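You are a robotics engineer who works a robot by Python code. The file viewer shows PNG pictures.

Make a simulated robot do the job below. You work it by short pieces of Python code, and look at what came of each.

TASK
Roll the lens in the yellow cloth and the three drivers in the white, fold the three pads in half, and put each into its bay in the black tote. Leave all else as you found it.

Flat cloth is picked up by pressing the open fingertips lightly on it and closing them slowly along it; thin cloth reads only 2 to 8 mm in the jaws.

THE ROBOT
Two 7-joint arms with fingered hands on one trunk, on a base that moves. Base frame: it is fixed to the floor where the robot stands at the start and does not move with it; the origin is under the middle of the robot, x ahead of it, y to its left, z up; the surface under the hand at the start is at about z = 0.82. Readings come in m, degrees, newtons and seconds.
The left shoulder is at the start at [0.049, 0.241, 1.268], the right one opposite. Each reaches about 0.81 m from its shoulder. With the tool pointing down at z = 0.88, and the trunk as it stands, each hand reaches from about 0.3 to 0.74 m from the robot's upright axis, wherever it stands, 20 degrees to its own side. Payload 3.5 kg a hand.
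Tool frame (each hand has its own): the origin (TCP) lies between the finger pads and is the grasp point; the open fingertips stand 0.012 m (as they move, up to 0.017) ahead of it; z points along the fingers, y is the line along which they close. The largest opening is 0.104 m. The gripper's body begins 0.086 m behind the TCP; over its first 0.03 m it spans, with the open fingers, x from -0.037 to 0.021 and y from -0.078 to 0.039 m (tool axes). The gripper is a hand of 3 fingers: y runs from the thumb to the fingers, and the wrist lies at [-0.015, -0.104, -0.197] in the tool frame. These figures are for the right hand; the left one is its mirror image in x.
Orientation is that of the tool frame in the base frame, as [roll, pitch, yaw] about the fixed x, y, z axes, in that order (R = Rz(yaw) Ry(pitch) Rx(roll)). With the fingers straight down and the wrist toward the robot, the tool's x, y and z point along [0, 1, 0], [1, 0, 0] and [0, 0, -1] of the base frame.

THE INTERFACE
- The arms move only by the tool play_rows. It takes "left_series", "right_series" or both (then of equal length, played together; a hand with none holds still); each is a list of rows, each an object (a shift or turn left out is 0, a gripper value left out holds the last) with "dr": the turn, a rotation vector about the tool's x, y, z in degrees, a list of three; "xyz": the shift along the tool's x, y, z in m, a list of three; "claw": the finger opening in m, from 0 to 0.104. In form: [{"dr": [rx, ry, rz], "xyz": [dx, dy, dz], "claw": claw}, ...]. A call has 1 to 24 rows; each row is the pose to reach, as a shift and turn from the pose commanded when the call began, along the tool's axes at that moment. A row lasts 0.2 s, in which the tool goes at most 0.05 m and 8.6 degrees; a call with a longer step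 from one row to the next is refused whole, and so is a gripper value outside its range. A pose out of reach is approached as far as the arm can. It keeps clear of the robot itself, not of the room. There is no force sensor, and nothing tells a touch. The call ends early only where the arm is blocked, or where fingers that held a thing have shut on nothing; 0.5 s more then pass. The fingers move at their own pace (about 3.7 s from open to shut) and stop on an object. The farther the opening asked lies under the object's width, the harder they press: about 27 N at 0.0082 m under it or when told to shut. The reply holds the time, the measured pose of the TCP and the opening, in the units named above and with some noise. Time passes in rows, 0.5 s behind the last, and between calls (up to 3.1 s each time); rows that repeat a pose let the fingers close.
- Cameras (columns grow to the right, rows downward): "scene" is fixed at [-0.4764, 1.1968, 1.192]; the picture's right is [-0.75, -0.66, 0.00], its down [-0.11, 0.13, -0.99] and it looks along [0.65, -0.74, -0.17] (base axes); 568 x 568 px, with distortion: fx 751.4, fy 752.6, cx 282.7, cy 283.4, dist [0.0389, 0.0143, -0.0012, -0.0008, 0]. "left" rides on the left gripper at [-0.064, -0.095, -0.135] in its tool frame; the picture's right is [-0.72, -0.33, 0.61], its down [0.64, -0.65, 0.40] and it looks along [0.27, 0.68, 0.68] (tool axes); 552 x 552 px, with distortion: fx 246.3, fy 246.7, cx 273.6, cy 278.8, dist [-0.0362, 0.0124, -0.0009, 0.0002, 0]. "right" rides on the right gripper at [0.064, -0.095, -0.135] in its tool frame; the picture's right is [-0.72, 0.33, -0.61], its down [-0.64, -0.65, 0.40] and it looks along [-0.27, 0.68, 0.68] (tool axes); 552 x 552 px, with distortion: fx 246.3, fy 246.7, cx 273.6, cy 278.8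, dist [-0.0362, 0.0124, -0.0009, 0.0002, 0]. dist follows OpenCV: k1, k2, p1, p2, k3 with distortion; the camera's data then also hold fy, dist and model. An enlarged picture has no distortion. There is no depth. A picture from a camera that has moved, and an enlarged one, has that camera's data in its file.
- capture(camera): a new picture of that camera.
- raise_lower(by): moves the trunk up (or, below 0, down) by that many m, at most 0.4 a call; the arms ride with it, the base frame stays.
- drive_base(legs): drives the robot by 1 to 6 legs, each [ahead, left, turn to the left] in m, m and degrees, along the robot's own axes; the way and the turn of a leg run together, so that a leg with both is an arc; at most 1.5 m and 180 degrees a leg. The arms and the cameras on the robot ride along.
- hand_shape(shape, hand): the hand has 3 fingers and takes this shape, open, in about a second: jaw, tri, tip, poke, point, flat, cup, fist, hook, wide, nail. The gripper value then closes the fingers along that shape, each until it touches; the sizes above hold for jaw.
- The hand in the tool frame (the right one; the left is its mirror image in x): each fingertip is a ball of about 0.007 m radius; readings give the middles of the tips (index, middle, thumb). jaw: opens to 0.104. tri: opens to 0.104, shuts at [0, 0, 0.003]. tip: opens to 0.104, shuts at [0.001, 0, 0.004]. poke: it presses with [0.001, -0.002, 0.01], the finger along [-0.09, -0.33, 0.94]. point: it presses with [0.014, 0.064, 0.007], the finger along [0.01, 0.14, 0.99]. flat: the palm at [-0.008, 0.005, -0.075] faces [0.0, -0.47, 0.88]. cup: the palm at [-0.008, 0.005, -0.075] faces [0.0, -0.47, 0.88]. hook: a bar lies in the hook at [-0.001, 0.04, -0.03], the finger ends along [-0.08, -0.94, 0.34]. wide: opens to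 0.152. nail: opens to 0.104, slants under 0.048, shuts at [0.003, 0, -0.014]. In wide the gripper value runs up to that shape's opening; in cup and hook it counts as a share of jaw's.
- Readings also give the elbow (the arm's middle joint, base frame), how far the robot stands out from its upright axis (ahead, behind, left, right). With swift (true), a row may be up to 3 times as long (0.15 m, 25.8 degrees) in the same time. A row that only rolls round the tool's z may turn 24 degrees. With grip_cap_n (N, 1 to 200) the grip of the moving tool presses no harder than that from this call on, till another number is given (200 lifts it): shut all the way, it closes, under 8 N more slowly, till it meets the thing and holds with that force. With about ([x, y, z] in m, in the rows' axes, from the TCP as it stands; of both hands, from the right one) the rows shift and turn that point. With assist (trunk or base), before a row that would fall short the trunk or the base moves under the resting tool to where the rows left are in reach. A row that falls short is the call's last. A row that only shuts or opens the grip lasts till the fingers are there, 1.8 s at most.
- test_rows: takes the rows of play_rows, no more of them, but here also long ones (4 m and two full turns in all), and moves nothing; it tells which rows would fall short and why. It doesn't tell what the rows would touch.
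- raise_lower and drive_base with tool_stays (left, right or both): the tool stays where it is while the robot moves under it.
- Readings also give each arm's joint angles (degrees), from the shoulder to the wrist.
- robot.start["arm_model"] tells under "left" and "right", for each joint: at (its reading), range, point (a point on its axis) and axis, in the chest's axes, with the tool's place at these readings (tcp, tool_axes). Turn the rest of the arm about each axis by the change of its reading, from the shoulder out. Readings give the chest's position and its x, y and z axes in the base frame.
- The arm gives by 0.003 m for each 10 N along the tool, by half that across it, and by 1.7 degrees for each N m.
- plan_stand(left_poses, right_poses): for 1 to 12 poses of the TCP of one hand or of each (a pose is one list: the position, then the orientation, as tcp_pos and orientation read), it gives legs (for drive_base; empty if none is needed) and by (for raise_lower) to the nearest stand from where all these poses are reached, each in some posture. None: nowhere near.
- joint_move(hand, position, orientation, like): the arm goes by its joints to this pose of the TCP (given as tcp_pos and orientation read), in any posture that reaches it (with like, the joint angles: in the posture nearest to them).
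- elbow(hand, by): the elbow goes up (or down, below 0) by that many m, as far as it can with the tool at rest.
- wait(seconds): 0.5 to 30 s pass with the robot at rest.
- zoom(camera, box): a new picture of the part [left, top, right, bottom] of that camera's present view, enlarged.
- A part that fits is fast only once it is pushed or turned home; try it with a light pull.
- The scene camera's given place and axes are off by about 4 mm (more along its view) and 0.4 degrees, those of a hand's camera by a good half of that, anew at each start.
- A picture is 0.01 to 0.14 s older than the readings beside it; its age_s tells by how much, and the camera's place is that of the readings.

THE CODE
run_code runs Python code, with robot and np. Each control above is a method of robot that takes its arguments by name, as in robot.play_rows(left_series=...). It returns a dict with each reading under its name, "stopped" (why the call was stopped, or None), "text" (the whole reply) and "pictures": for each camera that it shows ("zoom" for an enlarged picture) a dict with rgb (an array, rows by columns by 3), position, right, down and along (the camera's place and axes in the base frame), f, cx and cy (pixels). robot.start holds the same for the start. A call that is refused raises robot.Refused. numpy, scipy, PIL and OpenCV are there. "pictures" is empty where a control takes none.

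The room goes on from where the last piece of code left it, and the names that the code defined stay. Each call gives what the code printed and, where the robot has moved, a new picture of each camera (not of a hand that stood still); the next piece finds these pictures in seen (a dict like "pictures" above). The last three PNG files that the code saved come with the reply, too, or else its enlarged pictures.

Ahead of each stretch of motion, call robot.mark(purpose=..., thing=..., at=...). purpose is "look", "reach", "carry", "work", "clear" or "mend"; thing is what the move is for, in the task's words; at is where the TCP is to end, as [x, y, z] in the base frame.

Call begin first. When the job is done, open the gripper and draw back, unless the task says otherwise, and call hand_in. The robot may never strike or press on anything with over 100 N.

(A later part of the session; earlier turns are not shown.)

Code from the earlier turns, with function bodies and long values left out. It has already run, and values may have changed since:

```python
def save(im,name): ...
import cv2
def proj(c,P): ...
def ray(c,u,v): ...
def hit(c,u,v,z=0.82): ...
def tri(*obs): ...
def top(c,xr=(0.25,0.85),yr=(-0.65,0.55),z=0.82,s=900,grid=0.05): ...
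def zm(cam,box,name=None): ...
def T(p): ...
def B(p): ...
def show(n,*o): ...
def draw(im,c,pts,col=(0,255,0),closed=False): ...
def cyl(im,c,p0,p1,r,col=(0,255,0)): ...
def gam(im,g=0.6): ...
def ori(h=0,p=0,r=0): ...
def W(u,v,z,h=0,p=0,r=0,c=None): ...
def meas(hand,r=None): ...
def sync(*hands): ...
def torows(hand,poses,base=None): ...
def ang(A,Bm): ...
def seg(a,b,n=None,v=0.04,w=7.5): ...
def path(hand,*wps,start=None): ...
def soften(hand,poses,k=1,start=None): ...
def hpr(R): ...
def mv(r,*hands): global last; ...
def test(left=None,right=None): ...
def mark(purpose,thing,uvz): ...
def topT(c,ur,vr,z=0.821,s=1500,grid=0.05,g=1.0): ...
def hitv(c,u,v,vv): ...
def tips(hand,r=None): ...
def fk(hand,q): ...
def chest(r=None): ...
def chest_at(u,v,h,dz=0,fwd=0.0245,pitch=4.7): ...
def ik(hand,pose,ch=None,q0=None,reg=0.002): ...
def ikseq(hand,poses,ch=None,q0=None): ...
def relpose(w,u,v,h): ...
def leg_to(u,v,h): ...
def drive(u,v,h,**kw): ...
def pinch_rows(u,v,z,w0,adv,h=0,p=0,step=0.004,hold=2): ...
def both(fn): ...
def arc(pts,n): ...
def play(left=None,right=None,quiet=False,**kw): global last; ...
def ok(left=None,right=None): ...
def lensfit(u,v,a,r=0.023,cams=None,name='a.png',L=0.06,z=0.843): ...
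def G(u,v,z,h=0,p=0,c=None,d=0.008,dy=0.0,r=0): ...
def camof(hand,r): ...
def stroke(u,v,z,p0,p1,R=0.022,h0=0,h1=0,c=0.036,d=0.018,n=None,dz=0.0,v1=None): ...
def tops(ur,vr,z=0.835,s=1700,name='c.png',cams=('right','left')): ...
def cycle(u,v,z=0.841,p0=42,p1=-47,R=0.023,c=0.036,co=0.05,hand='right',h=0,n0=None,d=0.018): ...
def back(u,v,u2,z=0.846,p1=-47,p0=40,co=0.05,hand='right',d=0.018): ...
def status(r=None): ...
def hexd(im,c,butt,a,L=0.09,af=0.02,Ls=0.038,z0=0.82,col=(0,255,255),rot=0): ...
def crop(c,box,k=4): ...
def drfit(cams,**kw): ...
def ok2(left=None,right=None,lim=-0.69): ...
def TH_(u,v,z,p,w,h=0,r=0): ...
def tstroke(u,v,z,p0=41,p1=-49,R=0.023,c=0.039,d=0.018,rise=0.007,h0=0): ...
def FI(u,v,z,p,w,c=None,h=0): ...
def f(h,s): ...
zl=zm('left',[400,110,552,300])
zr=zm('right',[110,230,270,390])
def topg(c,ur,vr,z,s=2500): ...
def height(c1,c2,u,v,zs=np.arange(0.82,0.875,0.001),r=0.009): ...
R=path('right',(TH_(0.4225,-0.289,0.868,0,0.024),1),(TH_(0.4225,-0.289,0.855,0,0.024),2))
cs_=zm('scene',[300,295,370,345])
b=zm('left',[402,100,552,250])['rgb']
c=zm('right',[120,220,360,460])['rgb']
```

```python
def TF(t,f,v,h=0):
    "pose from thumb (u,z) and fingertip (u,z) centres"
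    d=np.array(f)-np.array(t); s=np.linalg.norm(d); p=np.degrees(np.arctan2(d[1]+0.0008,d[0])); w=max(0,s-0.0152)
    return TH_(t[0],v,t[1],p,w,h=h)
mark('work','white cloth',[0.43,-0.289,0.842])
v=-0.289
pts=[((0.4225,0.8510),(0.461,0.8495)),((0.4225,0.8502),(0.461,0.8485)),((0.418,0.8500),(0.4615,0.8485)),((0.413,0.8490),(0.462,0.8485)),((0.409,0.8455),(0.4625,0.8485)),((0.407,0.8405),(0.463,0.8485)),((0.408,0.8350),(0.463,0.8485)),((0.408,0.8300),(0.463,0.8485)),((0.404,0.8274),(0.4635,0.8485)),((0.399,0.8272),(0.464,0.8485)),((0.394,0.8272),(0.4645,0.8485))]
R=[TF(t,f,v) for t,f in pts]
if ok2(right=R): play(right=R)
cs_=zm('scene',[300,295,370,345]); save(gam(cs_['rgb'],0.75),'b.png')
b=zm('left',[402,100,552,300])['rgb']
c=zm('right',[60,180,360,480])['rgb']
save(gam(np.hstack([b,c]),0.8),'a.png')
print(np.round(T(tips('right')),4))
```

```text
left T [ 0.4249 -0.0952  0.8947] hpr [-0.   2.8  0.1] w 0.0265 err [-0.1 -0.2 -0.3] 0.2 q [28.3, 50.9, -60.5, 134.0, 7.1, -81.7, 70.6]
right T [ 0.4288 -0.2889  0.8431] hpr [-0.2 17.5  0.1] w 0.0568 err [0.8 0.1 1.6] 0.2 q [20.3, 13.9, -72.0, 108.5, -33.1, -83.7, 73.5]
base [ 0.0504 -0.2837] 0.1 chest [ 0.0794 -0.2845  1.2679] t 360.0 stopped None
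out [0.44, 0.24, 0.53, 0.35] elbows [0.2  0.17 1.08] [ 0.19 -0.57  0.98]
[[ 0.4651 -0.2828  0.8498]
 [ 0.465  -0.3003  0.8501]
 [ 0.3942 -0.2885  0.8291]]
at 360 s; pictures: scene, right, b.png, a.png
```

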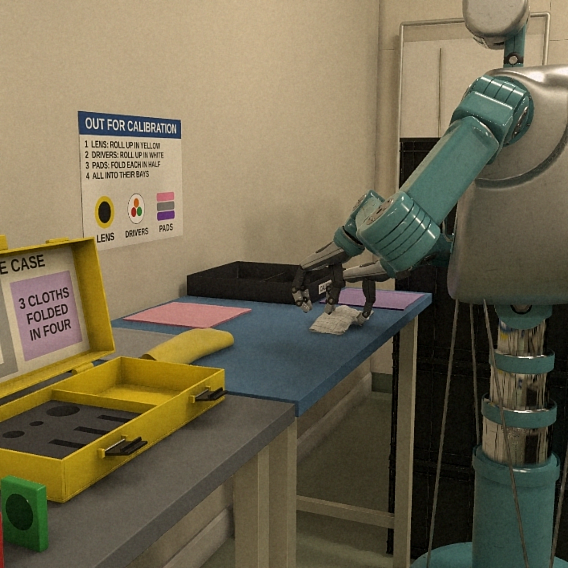

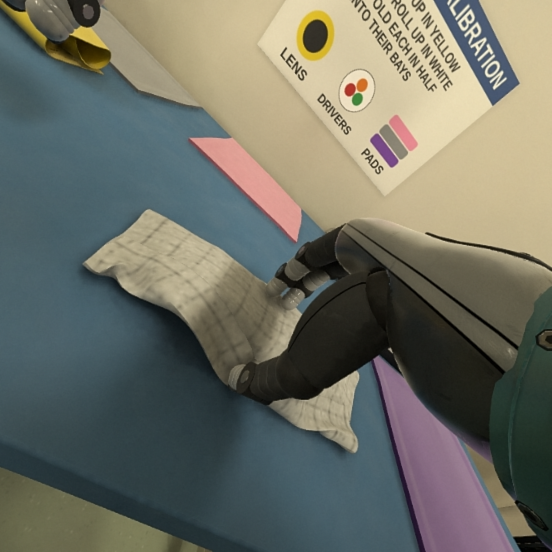

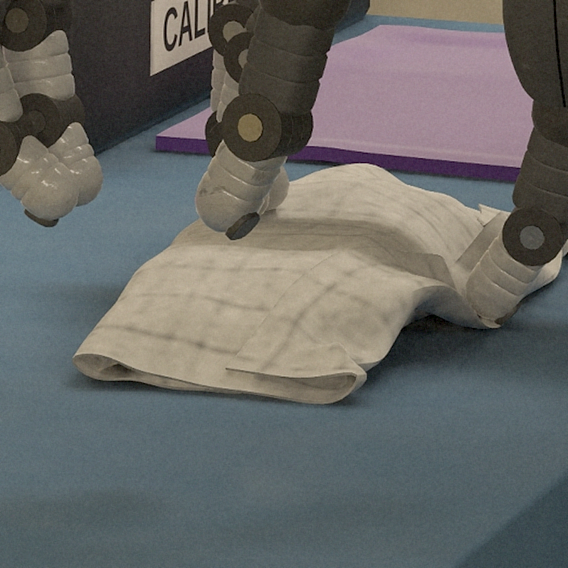

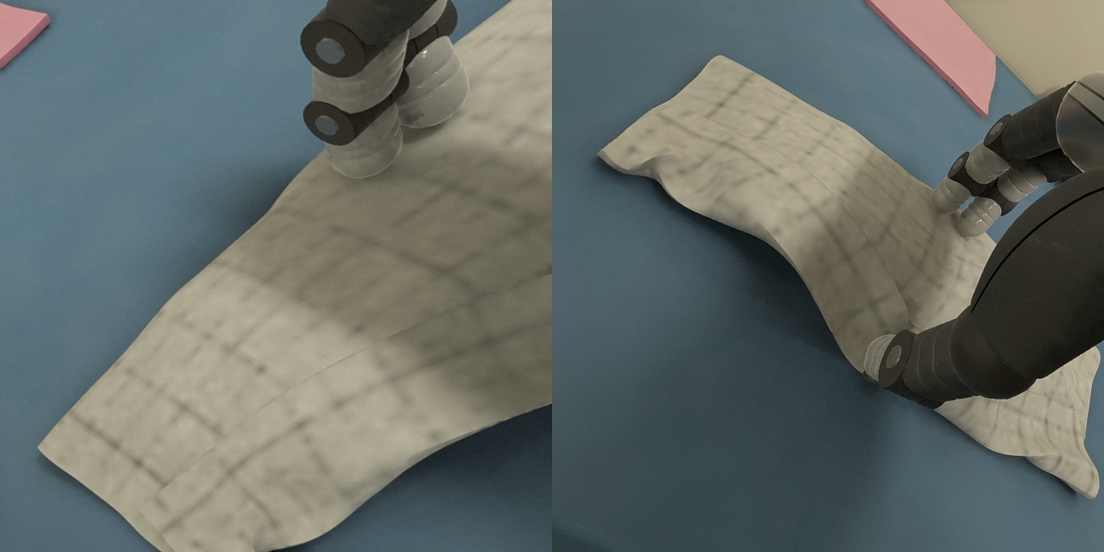

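```python
mark('reach','white cloth',[0.465,-0.383,0.866])
R=path('right',(W(0.427,-0.290,0.868,p=15,c=0.054),1),(W(0.440,-0.325,0.885,p=9,c=0.046),1),(W(0.462,-0.378,0.880,p=1,c=0.036),2),(W(0.465,-0.383,0.866,p=0,c=0.036),1))
L=path('left',(W(0.427,-0.097,0.894,p=3,c=0.034),1),(W(0.435,-0.125,0.890,p=2,c=0.036),1),(W(0.455,-0.188,0.880,p=0,c=0.036),2),(W(0.458,-0.193,0.866,p=0,c=0.036),1))
L=soften('left',L);R=soften('right',R)
if ok2(left=L,right=R): play(left=L,right=R)
cs_=zm('scene',[300,295,380,345]); save(gam(cs_['rgb'],0.75),'b.png')
tops((0.36,0.54),(-0.44,-0.13),z=0.826,s=2000,name='c.png',cams=('left','right'))
b=zm('left',[220,230,460,470])['rgb']
c=zm('right',[90,230,330,470])['rgb']
save(gam(np.hstack([b,c]),0.8),'a.png')
```

```text
left T [ 0.4572 -0.1927  0.8649] hpr [ 0.  -0.2  0.5] w 0.034 err [-0.8  0.3 -1.1] 0.5 q [34.7, 28.6, -65.8, 116.8, 4.8, -88.2, 68.3]
right T [ 0.4646 -0.3831  0.8666] hpr [-0.  -0.1  0.1] w 0.0354 err [-0.4 -0.1  0.6] 0.1 q [25.6, 25.1, -53.6, 116.8, 1.1, -87.2, 57.6]
base [ 0.0503 -0.2836] 0.1 chest [ 0.0792 -0.2843  1.2682] t 361.8 stopped None
out [0.48, 0.24, 0.43, 0.42] elbows [0.25 0.08 1.03] [ 0.22 -0.63  1.01]
at 362 s; pictures: scene, right, left, b.png, c.png, a.png
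```

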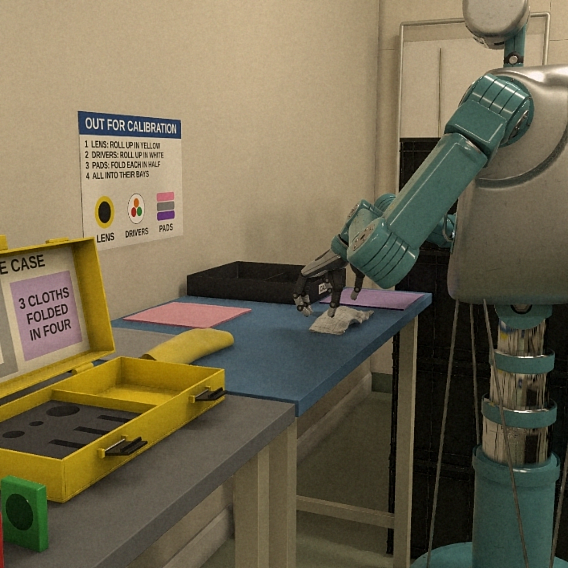

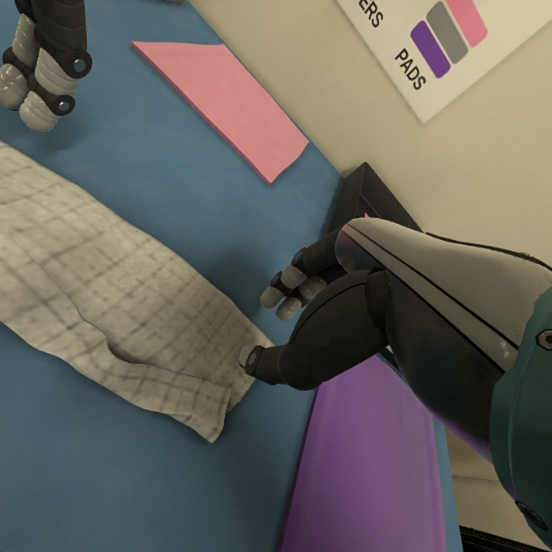

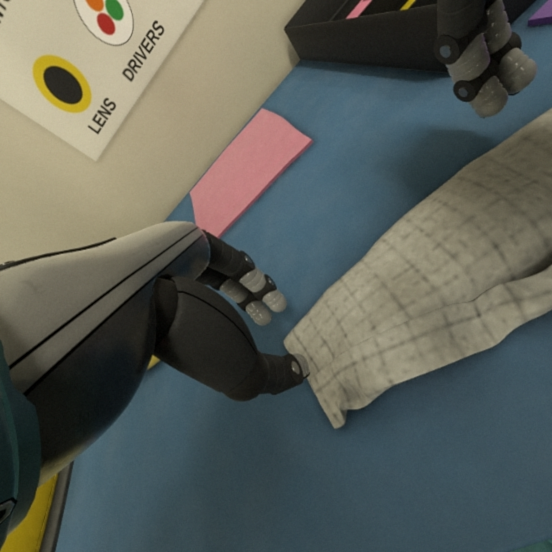

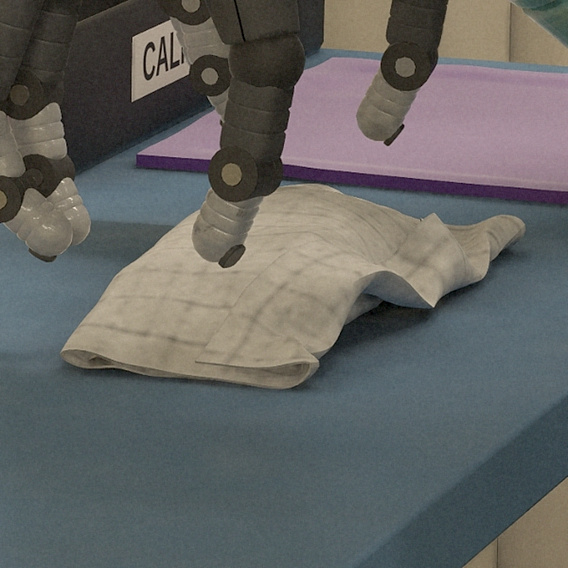

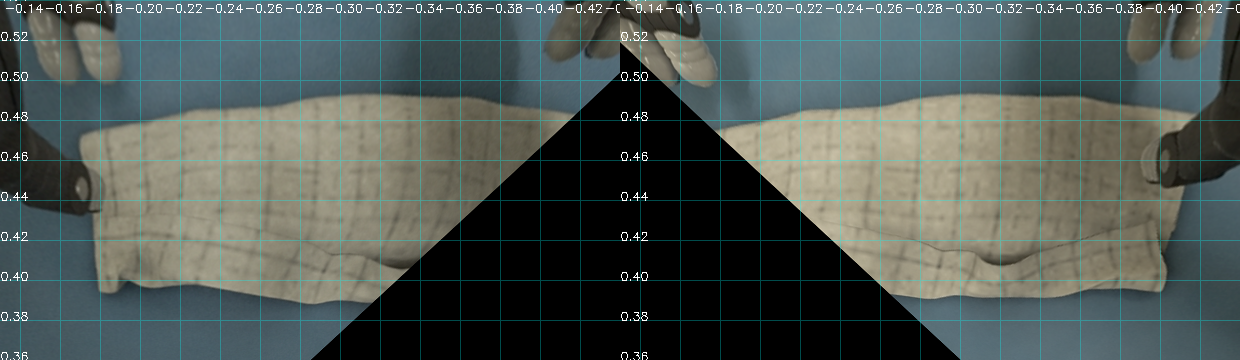

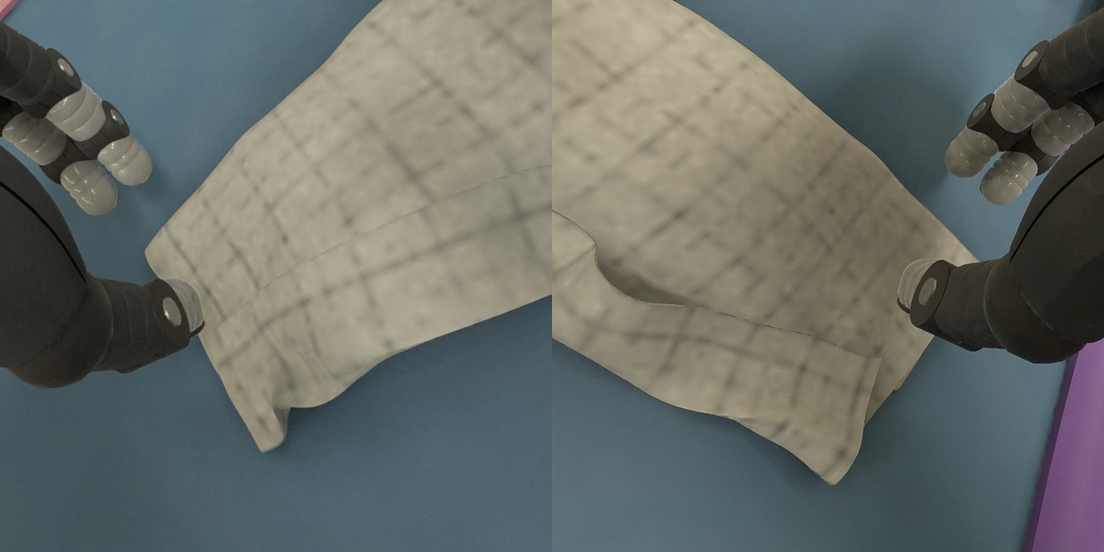

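```python
mark('reach','white cloth',[0.462,-0.385,0.832])
VL,VR=-0.194,-0.385
L=path('left',(TH_(0.442,VL,0.842,-1,0.036),1),(TH_(0.442,VL,0.8285,-1,0.036),2))
R=path('right',(TH_(0.448,VR,0.842,-1,0.038),1),(TH_(0.448,VR,0.8281,-1,0.038),2))
ws=[0.032,0.027,0.022,0.017,0.012,0.007,0.0,0.0,0.0]
L+=[TH_(0.442+0.008*min(1,max(0,i-2)/4),VL,0.8283,-1,w) for i,w in enumerate(ws)]
R+=[TH_(0.448+0.009*min(1,max(0,i-2)/4),VR,0.8279,-1,w) for i,w in enumerate(ws)]
if ok2(left=L,right=R): play(left=L,right=R,grip_cap_n=25)
cs_=zm('scene',[295,295,375,345]); save(gam(cs_['rgb'],0.75),'b.png')
b=zm('left',[220,230,460,470])['rgb']
c=zm('right',[90,230,330,470])['rgb']
save(gam(np.hstack([b,c]),0.8),'a.png')
print(np.round(T(tips('left')),4),np.round(T(tips('right')),4))
```

```text
left T [ 0.4569 -0.194   0.8317] hpr [ 0. -1.  0.] w 0.0036 err [-0.6  0.   0. ] 0.0 q [32.2, 28.0, -66.4, 111.5, 2.9, -82.5, 68.9]
right T [ 0.4646 -0.3849  0.832 ] hpr [ 0. -1.  0.] w 0.0055 err [0.  0.1 0.7] 0.0 q [24.2, 25.3, -55.1, 111.2, 0.0, -81.3, 58.9]
base [ 0.0503 -0.2836] 0.1 chest [ 0.0791 -0.2844  1.2685] t 365.1 stopped None
out [0.47, 0.24, 0.43, 0.42] elbows [0.24 0.07 1.02] [ 0.21 -0.63  1.01]
[[ 0.4617 -0.2078  0.8285]
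 [ 0.4632 -0.1847  0.8295]
 [ 0.4536 -0.1951  0.832 ]] [[ 0.4734 -0.3818  0.8283]
 [ 0.4706 -0.397   0.8305]
 [ 0.4619 -0.3862  0.8315]]
at 365 s; pictures: scene, right, left, b.png, a.png
```

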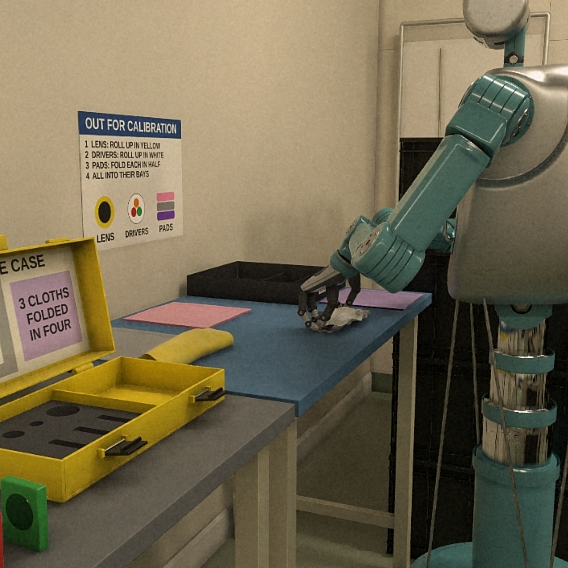

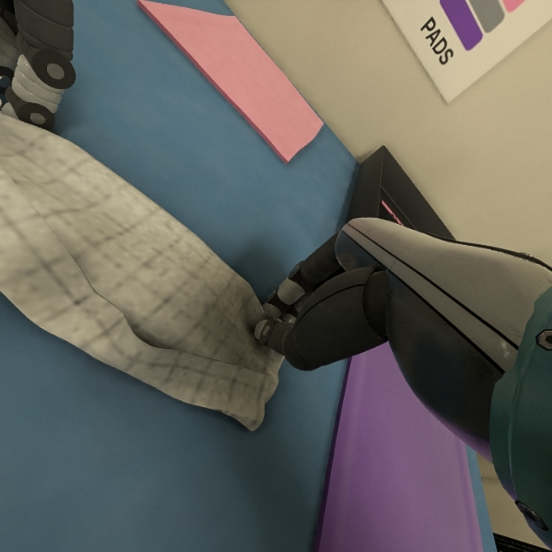

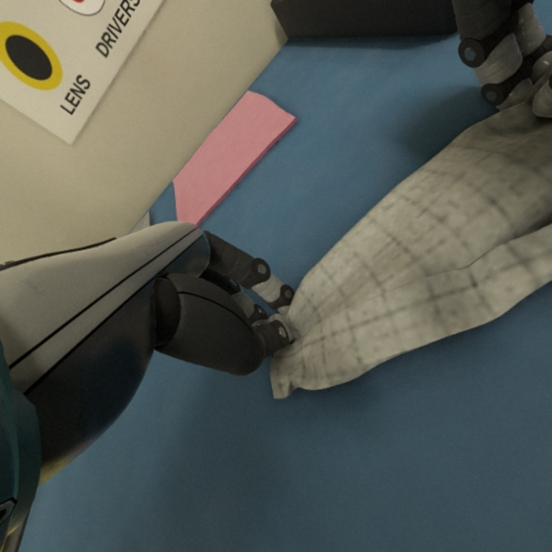

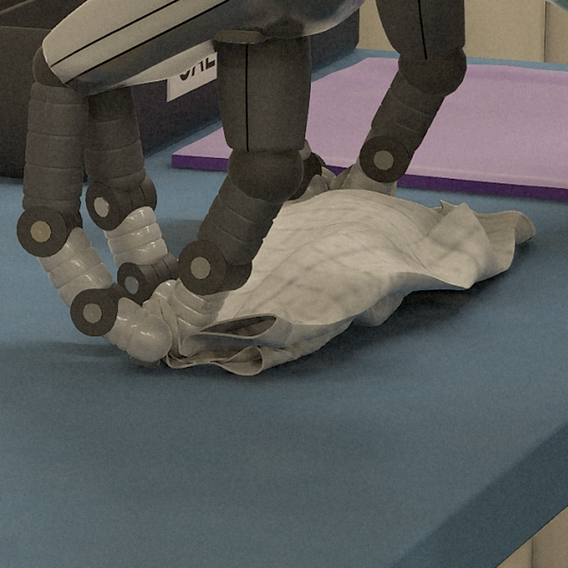

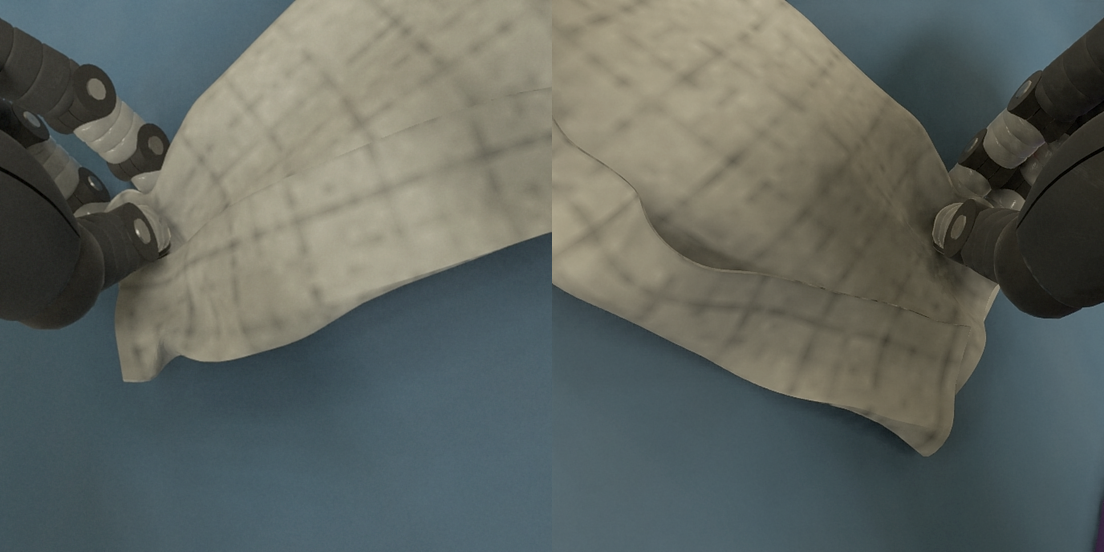

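```python
mark('work','white cloth',[0.452,-0.386,0.89])
L=path('left',(W(0.456,-0.194,0.850,p=-1,c=0.0),2),(W(0.446,-0.193,0.888,p=-1,c=0.0),4))
R=path('right',(W(0.463,-0.385,0.850,p=-1,c=0.0),2),(W(0.452,-0.386,0.888,p=-1,c=0.0),4))
if ok2(left=L,right=R): play(left=L,right=R)
cs_=zm('scene',[295,275,380,345]); save(gam(cs_['rgb'],0.75),'b.png')
b=zm('left',[220,130,552,462])['rgb']
c=zm('right',[0,130,332,462])['rgb']
save(gam(np.hstack([b,c]),0.8),'a.png')
print(np.round(T(tips('left')),4),np.round(T(tips('right')),4))
```

```text
left T [ 0.4454 -0.1932  0.8873] hpr [-0.1 -1.1  0. ] w 0.0008 err [-0.6 -0.2 -0.7] 0.1 q [35.1, 29.0, -64.4, 121.9, 7.0, -93.0, 67.9]
right T [ 0.4521 -0.3863  0.8884] hpr [ 0. -1.  0.] w 0.0003 err [ 0.1 -0.3  0.4] 0.0 q [26.0, 25.7, -52.6, 122.0, 2.9, -92.7, 56.9]
base [ 0.0503 -0.2836] 0.1 chest [ 0.0794 -0.2845  1.2677] t 367.1 stopped None
out [0.45, 0.24, 0.43, 0.42] elbows [0.25 0.08 1.03] [ 0.22 -0.64  1.01]
[[ 0.4501 -0.207   0.8841]
 [ 0.4509 -0.1835  0.8849]
 [ 0.4435 -0.1955  0.887 ]] [[ 0.4593 -0.3798  0.8843]
 [ 0.4563 -0.398   0.8862]
 [ 0.4497 -0.3854  0.8876]]
at 367 s; pictures: scene, right, left, b.png, a.png
```

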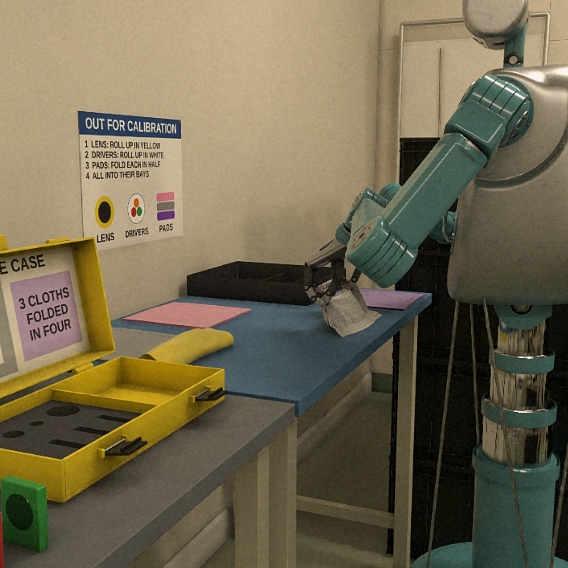

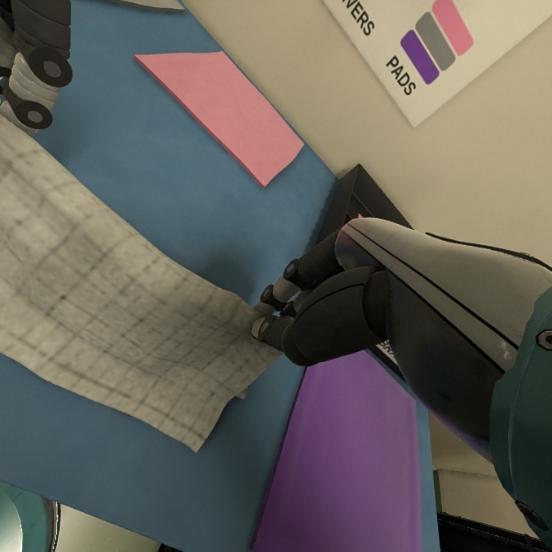

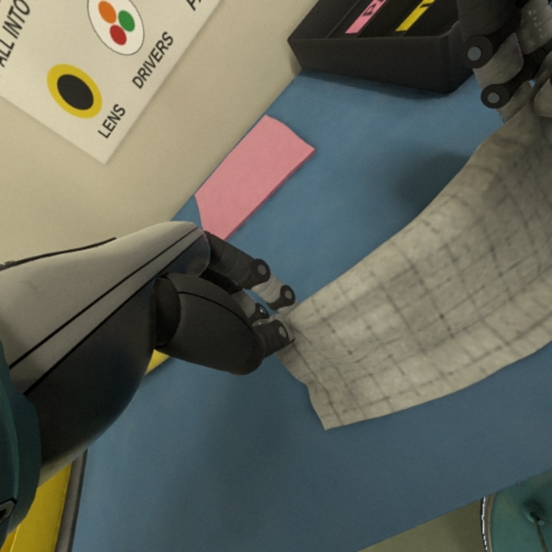

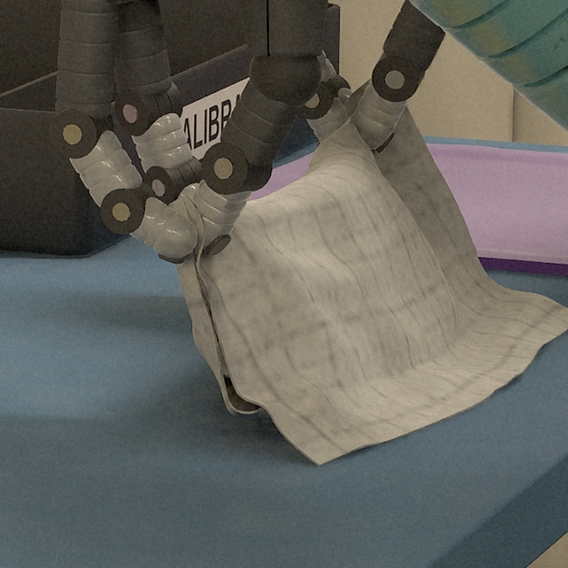

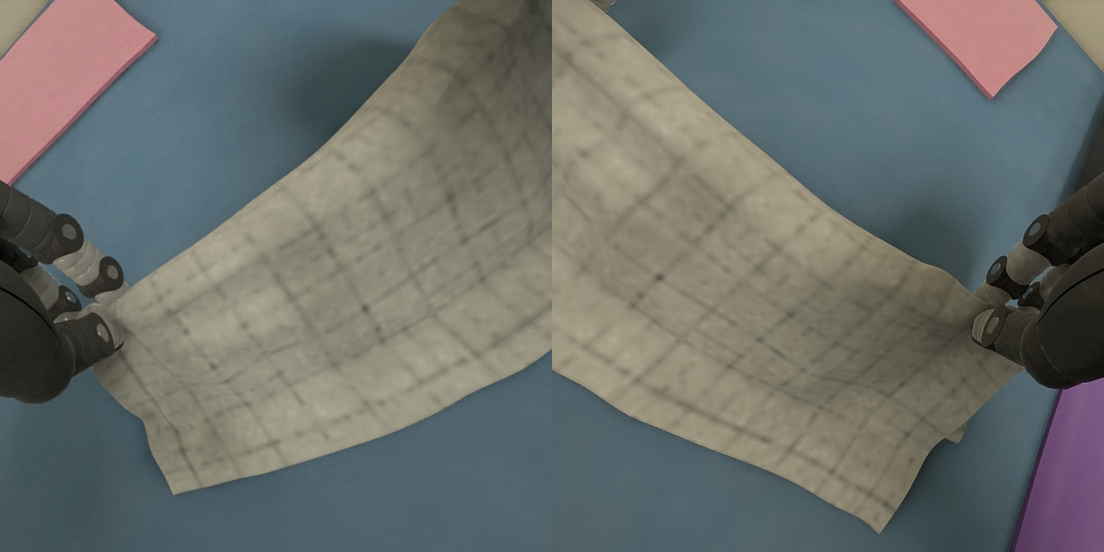

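```python
mark('work','white cloth',[0.474,-0.386,0.836])
L=path('left',(W(0.455,-0.193,0.876,p=-2,c=0.0),1),(W(0.464,-0.193,0.860,p=-4,c=0.0),2),(W(0.468,-0.194,0.836,p=-5,c=0.0),3))
R=path('right',(W(0.461,-0.386,0.876,p=-2,c=0.0),1),(W(0.470,-0.386,0.860,p=-4,c=0.0),2),(W(0.474,-0.385,0.836,p=-5,c=0.0),3))
if ok2(left=L,right=R): play(left=L,right=R,quiet=True)
mark('clear','white cloth',[0.485,-0.388,0.885])
L=path('left',(W(0.469,-0.194,0.836,p=-5,c=0.016),1),(W(0.471,-0.192,0.840,p=-5,c=0.030),1),(W(0.474,-0.188,0.862,p=-4,c=0.036),2),(W(0.480,-0.185,0.885,p=-2,c=0.044),1))
R=path('right',(W(0.475,-0.385,0.836,p=-5,c=0.016),1),(W(0.477,-0.386,0.840,p=-5,c=0.030),1),(W(0.480,-0.388,0.862,p=-4,c=0.036),2),(W(0.485,-0.388,0.885,p=-2,c=0.044),1))
if ok2(left=L,right=R): play(left=L,right=R)
cs_=zm('scene',[295,285,380,345]); save(gam(cs_['rgb'],0.75),'b.png')
tops((0.36,0.54),(-0.44,-0.13),z=0.835,s=2000,name='c.png',cams=('left','right'))
```

```text
left T [ 0.4799 -0.1851  0.8846] hpr [ 0.1 -1.8  0.1] w 0.0402 err [-0.1 -0.1 -0.4] 0.2 q [38.1, 28.7, -62.2, 115.3, 11.2, -88.8, 65.0]
right T [ 0.4852 -0.3885  0.8857] hpr [ 0.  -1.9 -0.1] w 0.0414 err [ 0.2 -0.5  0.7] 0.1 q [29.7, 24.2, -50.9, 114.9, 6.7, -89.7, 54.5]
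base [ 0.0503 -0.2836] 0.1 chest [ 0.0793 -0.2845  1.2684] t 371.3 stopped None
out [0.5, 0.24, 0.43, 0.42] elbows [0.26 0.08 1.04] [ 0.24 -0.63  1.02]
at 371 s; pictures: scene, right, left, b.png, c.png
```

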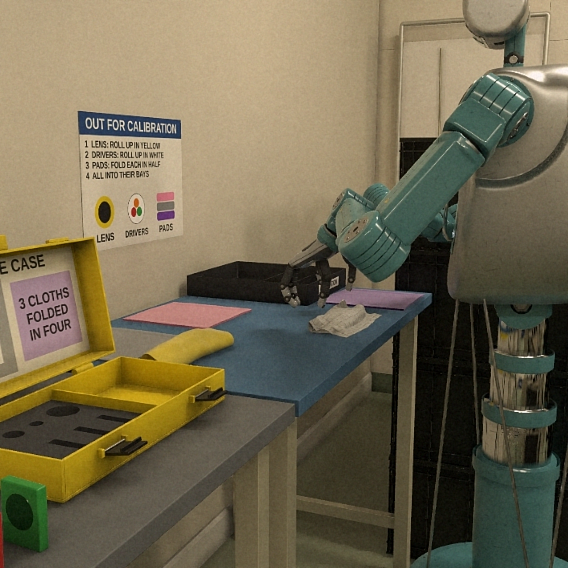

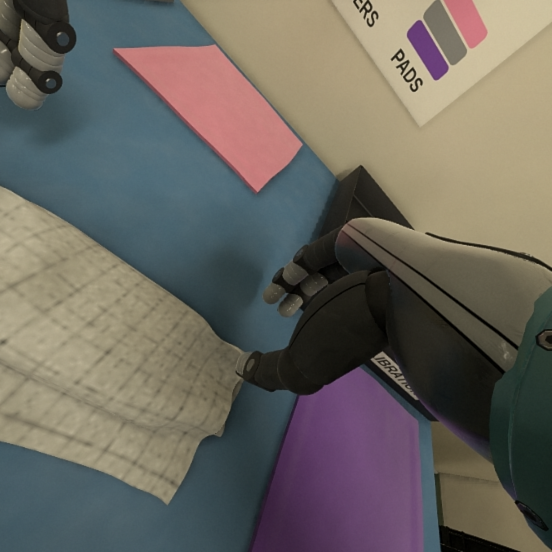

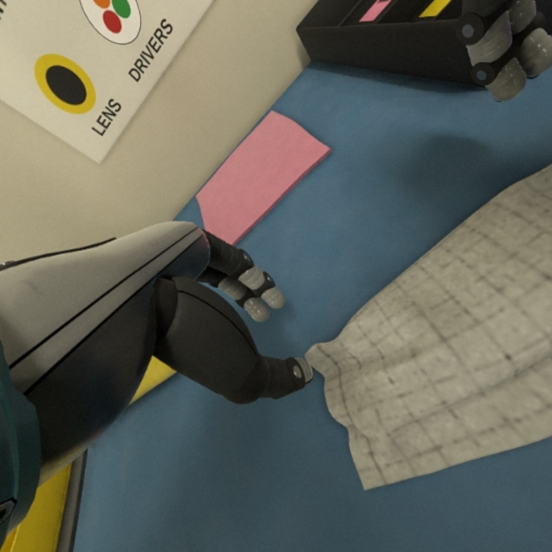

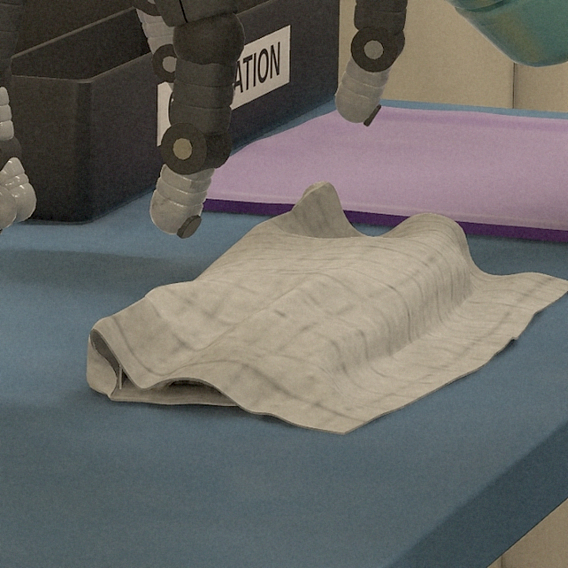

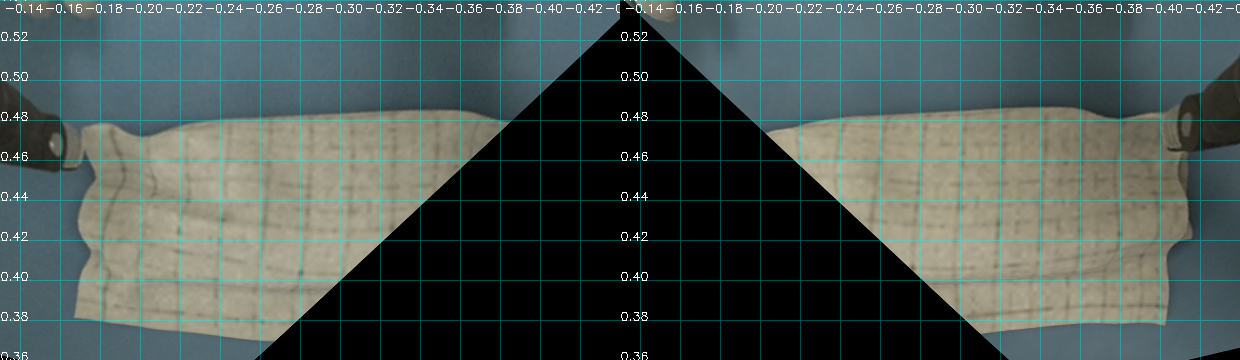

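```python
mark('work','white cloth',[0.49,-0.288,0.852])
v=-0.287
L=path('left',(W(0.50,-0.13,0.895,p=-1,c=0.056),2),(W(0.52,-0.095,0.90,p=0,c=0.070),3))
R=path('right',(W(0.462,-0.355,0.888,p=-1,c=0.030),1),(W(0.437,-0.295,0.876,p=0,c=0.014),2),(TH_(0.423,v,0.860,0,0.009),1),(TH_(0.423,v,0.8497,0,0.009),2),(TH_(0.476,v,0.8497,0,0.009),7))
if ok2(left=L,right=R): play(left=L,right=R)
cs_=zm('scene',[285,285,370,345]); save(gam(cs_['rgb'],0.75),'b.png')
tops((0.36,0.56),(-0.44,-0.13),z=0.835,s=2000,name='c.png',cams=('left','right'))
print(np.round(T(tips('right')),4))
```

```text
left T [ 0.52   -0.0948  0.8995] hpr [-0.1 -0.   0.3] w 0.0711 err [ 0.   0.2 -0.5] 0.3 q [39.2, 42.4, -55.8, 114.8, 20.4, -77.6, 58.8]
right T [ 0.4876 -0.2871  0.8535] hpr [0.  0.  0.1] w 0.0097 err [-0.4 -0.1  0.3] 0.1 q [32.3, 8.7, -60.5, 99.2, -4.0, -87.0, 61.1]
base [ 0.0503 -0.2836] 0.1 chest [ 0.0793 -0.2844  1.2683] t 374.3 stopped None
out [0.54, 0.24, 0.5, 0.32] elbows [0.25 0.14 1.08] [ 0.25 -0.55  1.01]
[[ 0.4991 -0.2816  0.8495]
 [ 0.4988 -0.2974  0.8493]
 [ 0.4759 -0.287   0.851 ]]
at 374 s; pictures: scene, right, left, b.png, c.png
```

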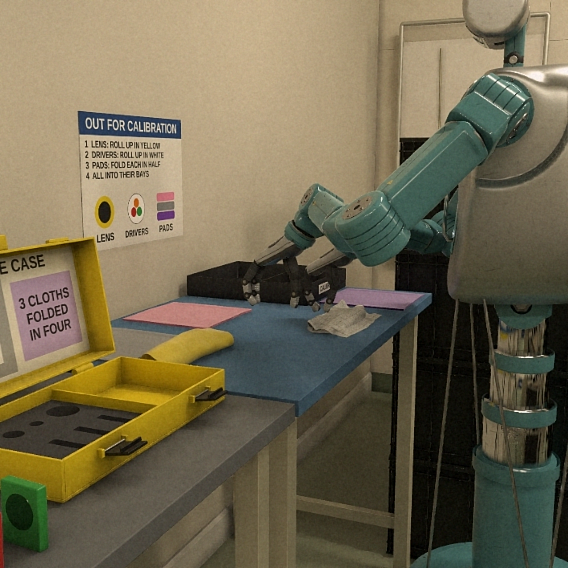

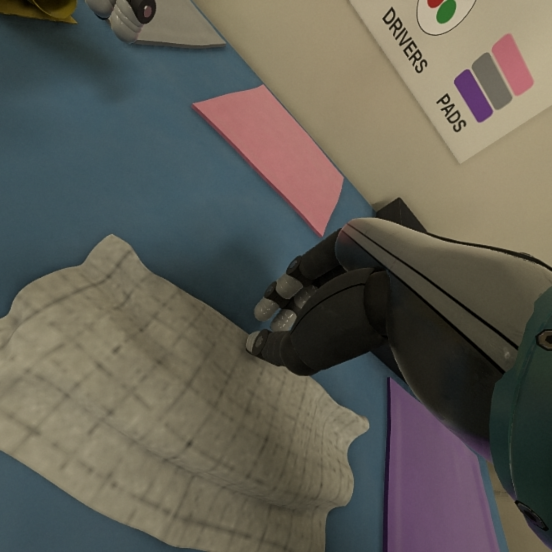

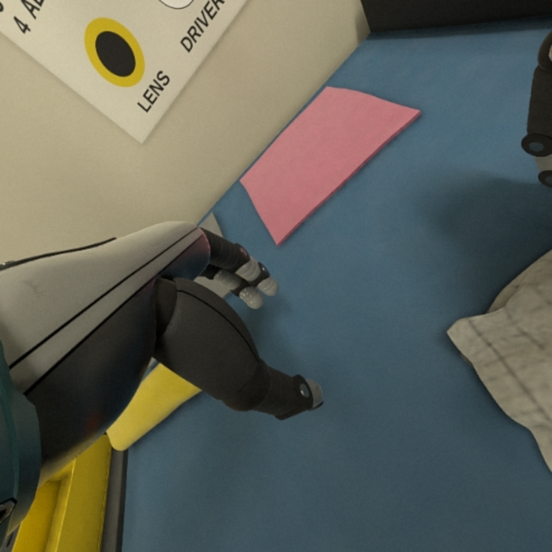

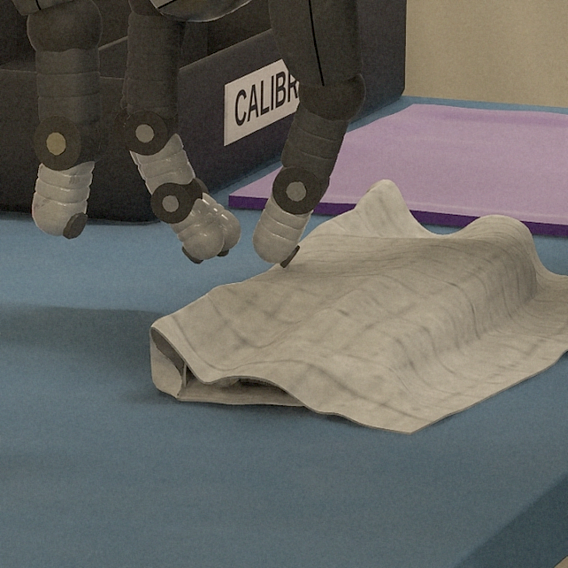

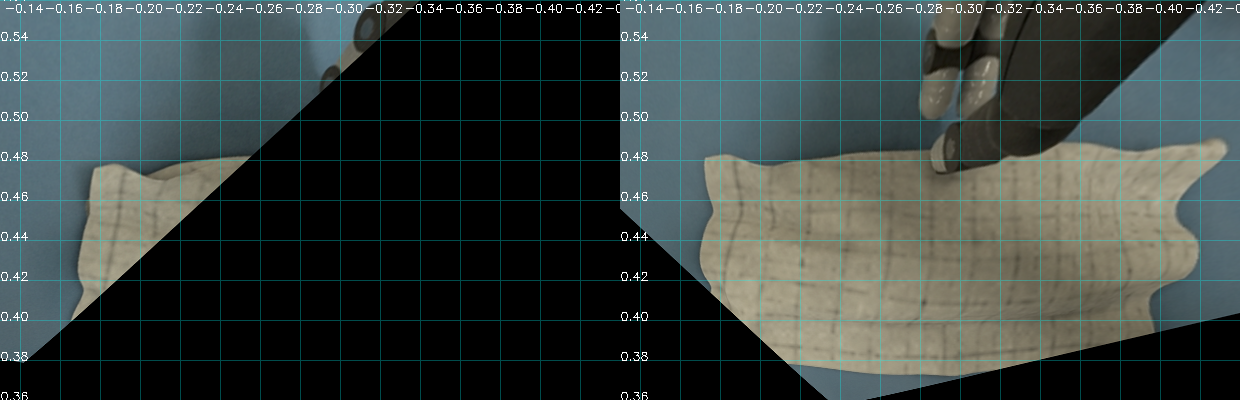

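```python
mark('work','white cloth',[0.49,-0.288,0.85])
R=path('right',(TH_(0.455,v,0.860,0,0.009),1),(TH_(0.426,v,0.858,0,0.009),1),(TH_(0.422,v,0.8462,0,0.009),2),(TH_(0.448,v,0.8465,0,0.009),3))
if ok2(right=R): play(right=R)
cs_=zm('scene',[285,285,370,345]); save(gam(cs_['rgb'],0.75),'b.png')
tops((0.36,0.56),(-0.44,-0.13),z=0.835,s=2000,name='c.png',cams=('left','right'))
print(np.round(T(tips('right')),4))
```

```text
left T [ 0.5199 -0.0949  0.8995] hpr [-0.1 -0.   0.3] w 0.0711 err [-0.1  0.1 -0.5] 0.3 q [39.2, 42.4, -55.8, 114.8, 20.4, -77.6, 58.8]
right T [ 0.4599 -0.2867  0.8505] hpr [0.  0.  0.1] w 0.0099 err [-0.1  0.3  0.5] 0.1 q [29.4, 9.8, -62.4, 103.7, -6.5, -89.3, 62.9]
base [ 0.0503 -0.2836] 0.1 chest [ 0.0792 -0.2845  1.2681] t 376.1 stopped None
out [0.54, 0.24, 0.5, 0.33] elbows [0.25 0.14 1.08] [ 0.24 -0.55  1.  ]
[[ 0.4703 -0.2806  0.8481]
 [ 0.4711 -0.2969  0.8463]
 [ 0.4467 -0.2864  0.8476]]
at 376 s; pictures: scene, right, b.png, c.png
```

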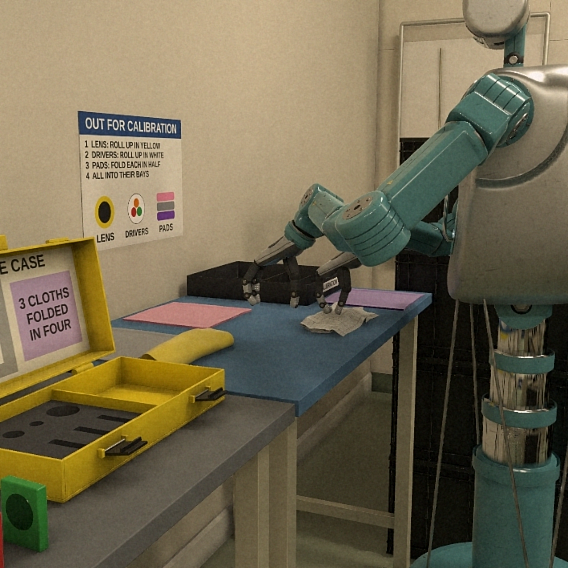

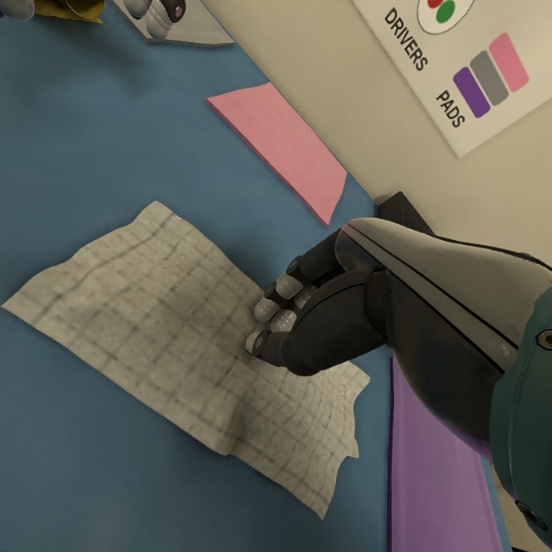

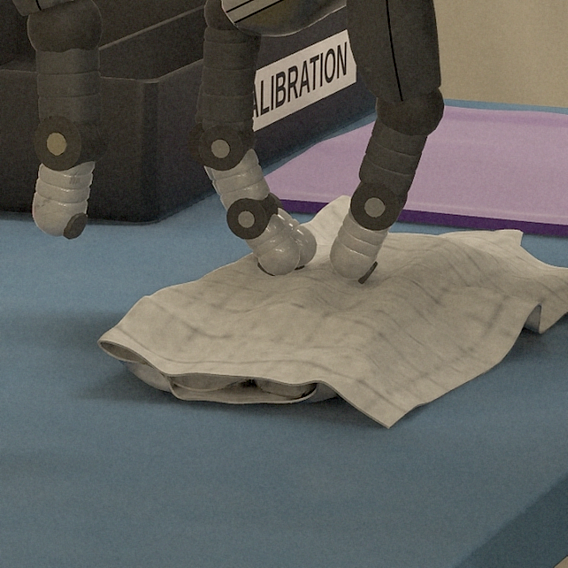

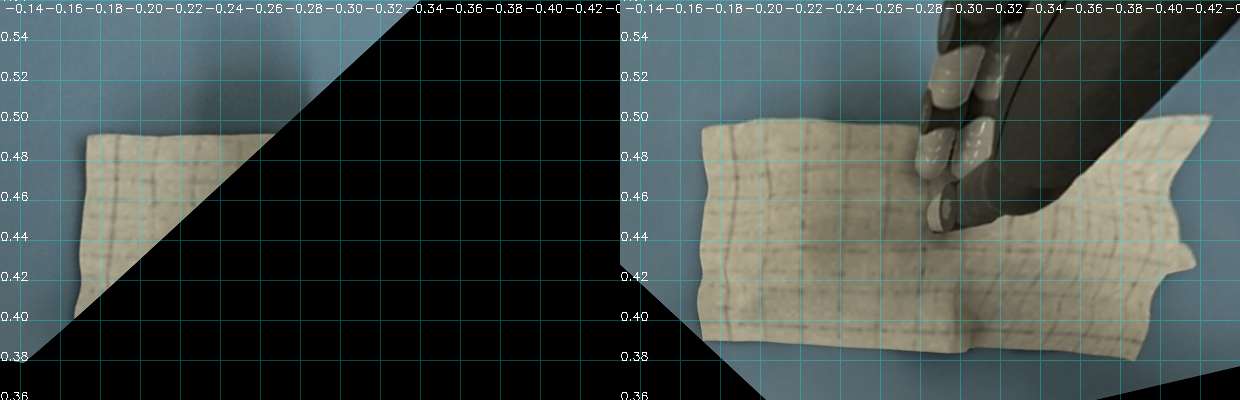

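```python
mark('work','white cloth',[0.48,-0.288,0.85])
R=path('right',(TH_(0.466,v,0.8465,0,0.009),2),(TH_(0.468,v,0.866,0,0.020),1),(W(0.50,-0.295,0.895,c=0.045),1),(W(0.52,-0.30,0.90,c=0.070),1))
if ok2(right=R): play(right=R)
cs_=zm('scene',[285,285,370,345]); save(gam(cs_['rgb'],0.75),'b.png')
tops((0.36,0.56),(-0.44,-0.13),z=0.835,s=2000,name='c.png',cams=('left','right'))
```

```text
left T [ 0.5197 -0.0949  0.8997] hpr [-0.1 -0.   0.3] w 0.0711 err [-0.3  0.1 -0.3] 0.3 q [39.2, 42.4, -55.7, 114.9, 20.4, -77.6, 58.8]
right T [ 0.5198 -0.3     0.901 ] hpr [0.  0.  0.1] w 0.0659 err [-0.2 -0.   1. ] 0.1 q [37.3, 8.4, -55.1, 100.7, 1.2, -91.2, 55.7]
base [ 0.0503 -0.2836] 0.1 chest [ 0.0792 -0.2845  1.2681] t 377.6 stopped None
out [0.54, 0.24, 0.5, 0.32] elbows [0.25 0.14 1.08] [ 0.28 -0.55  1.02]
at 378 s; pictures: scene, right, b.png, c.png
```

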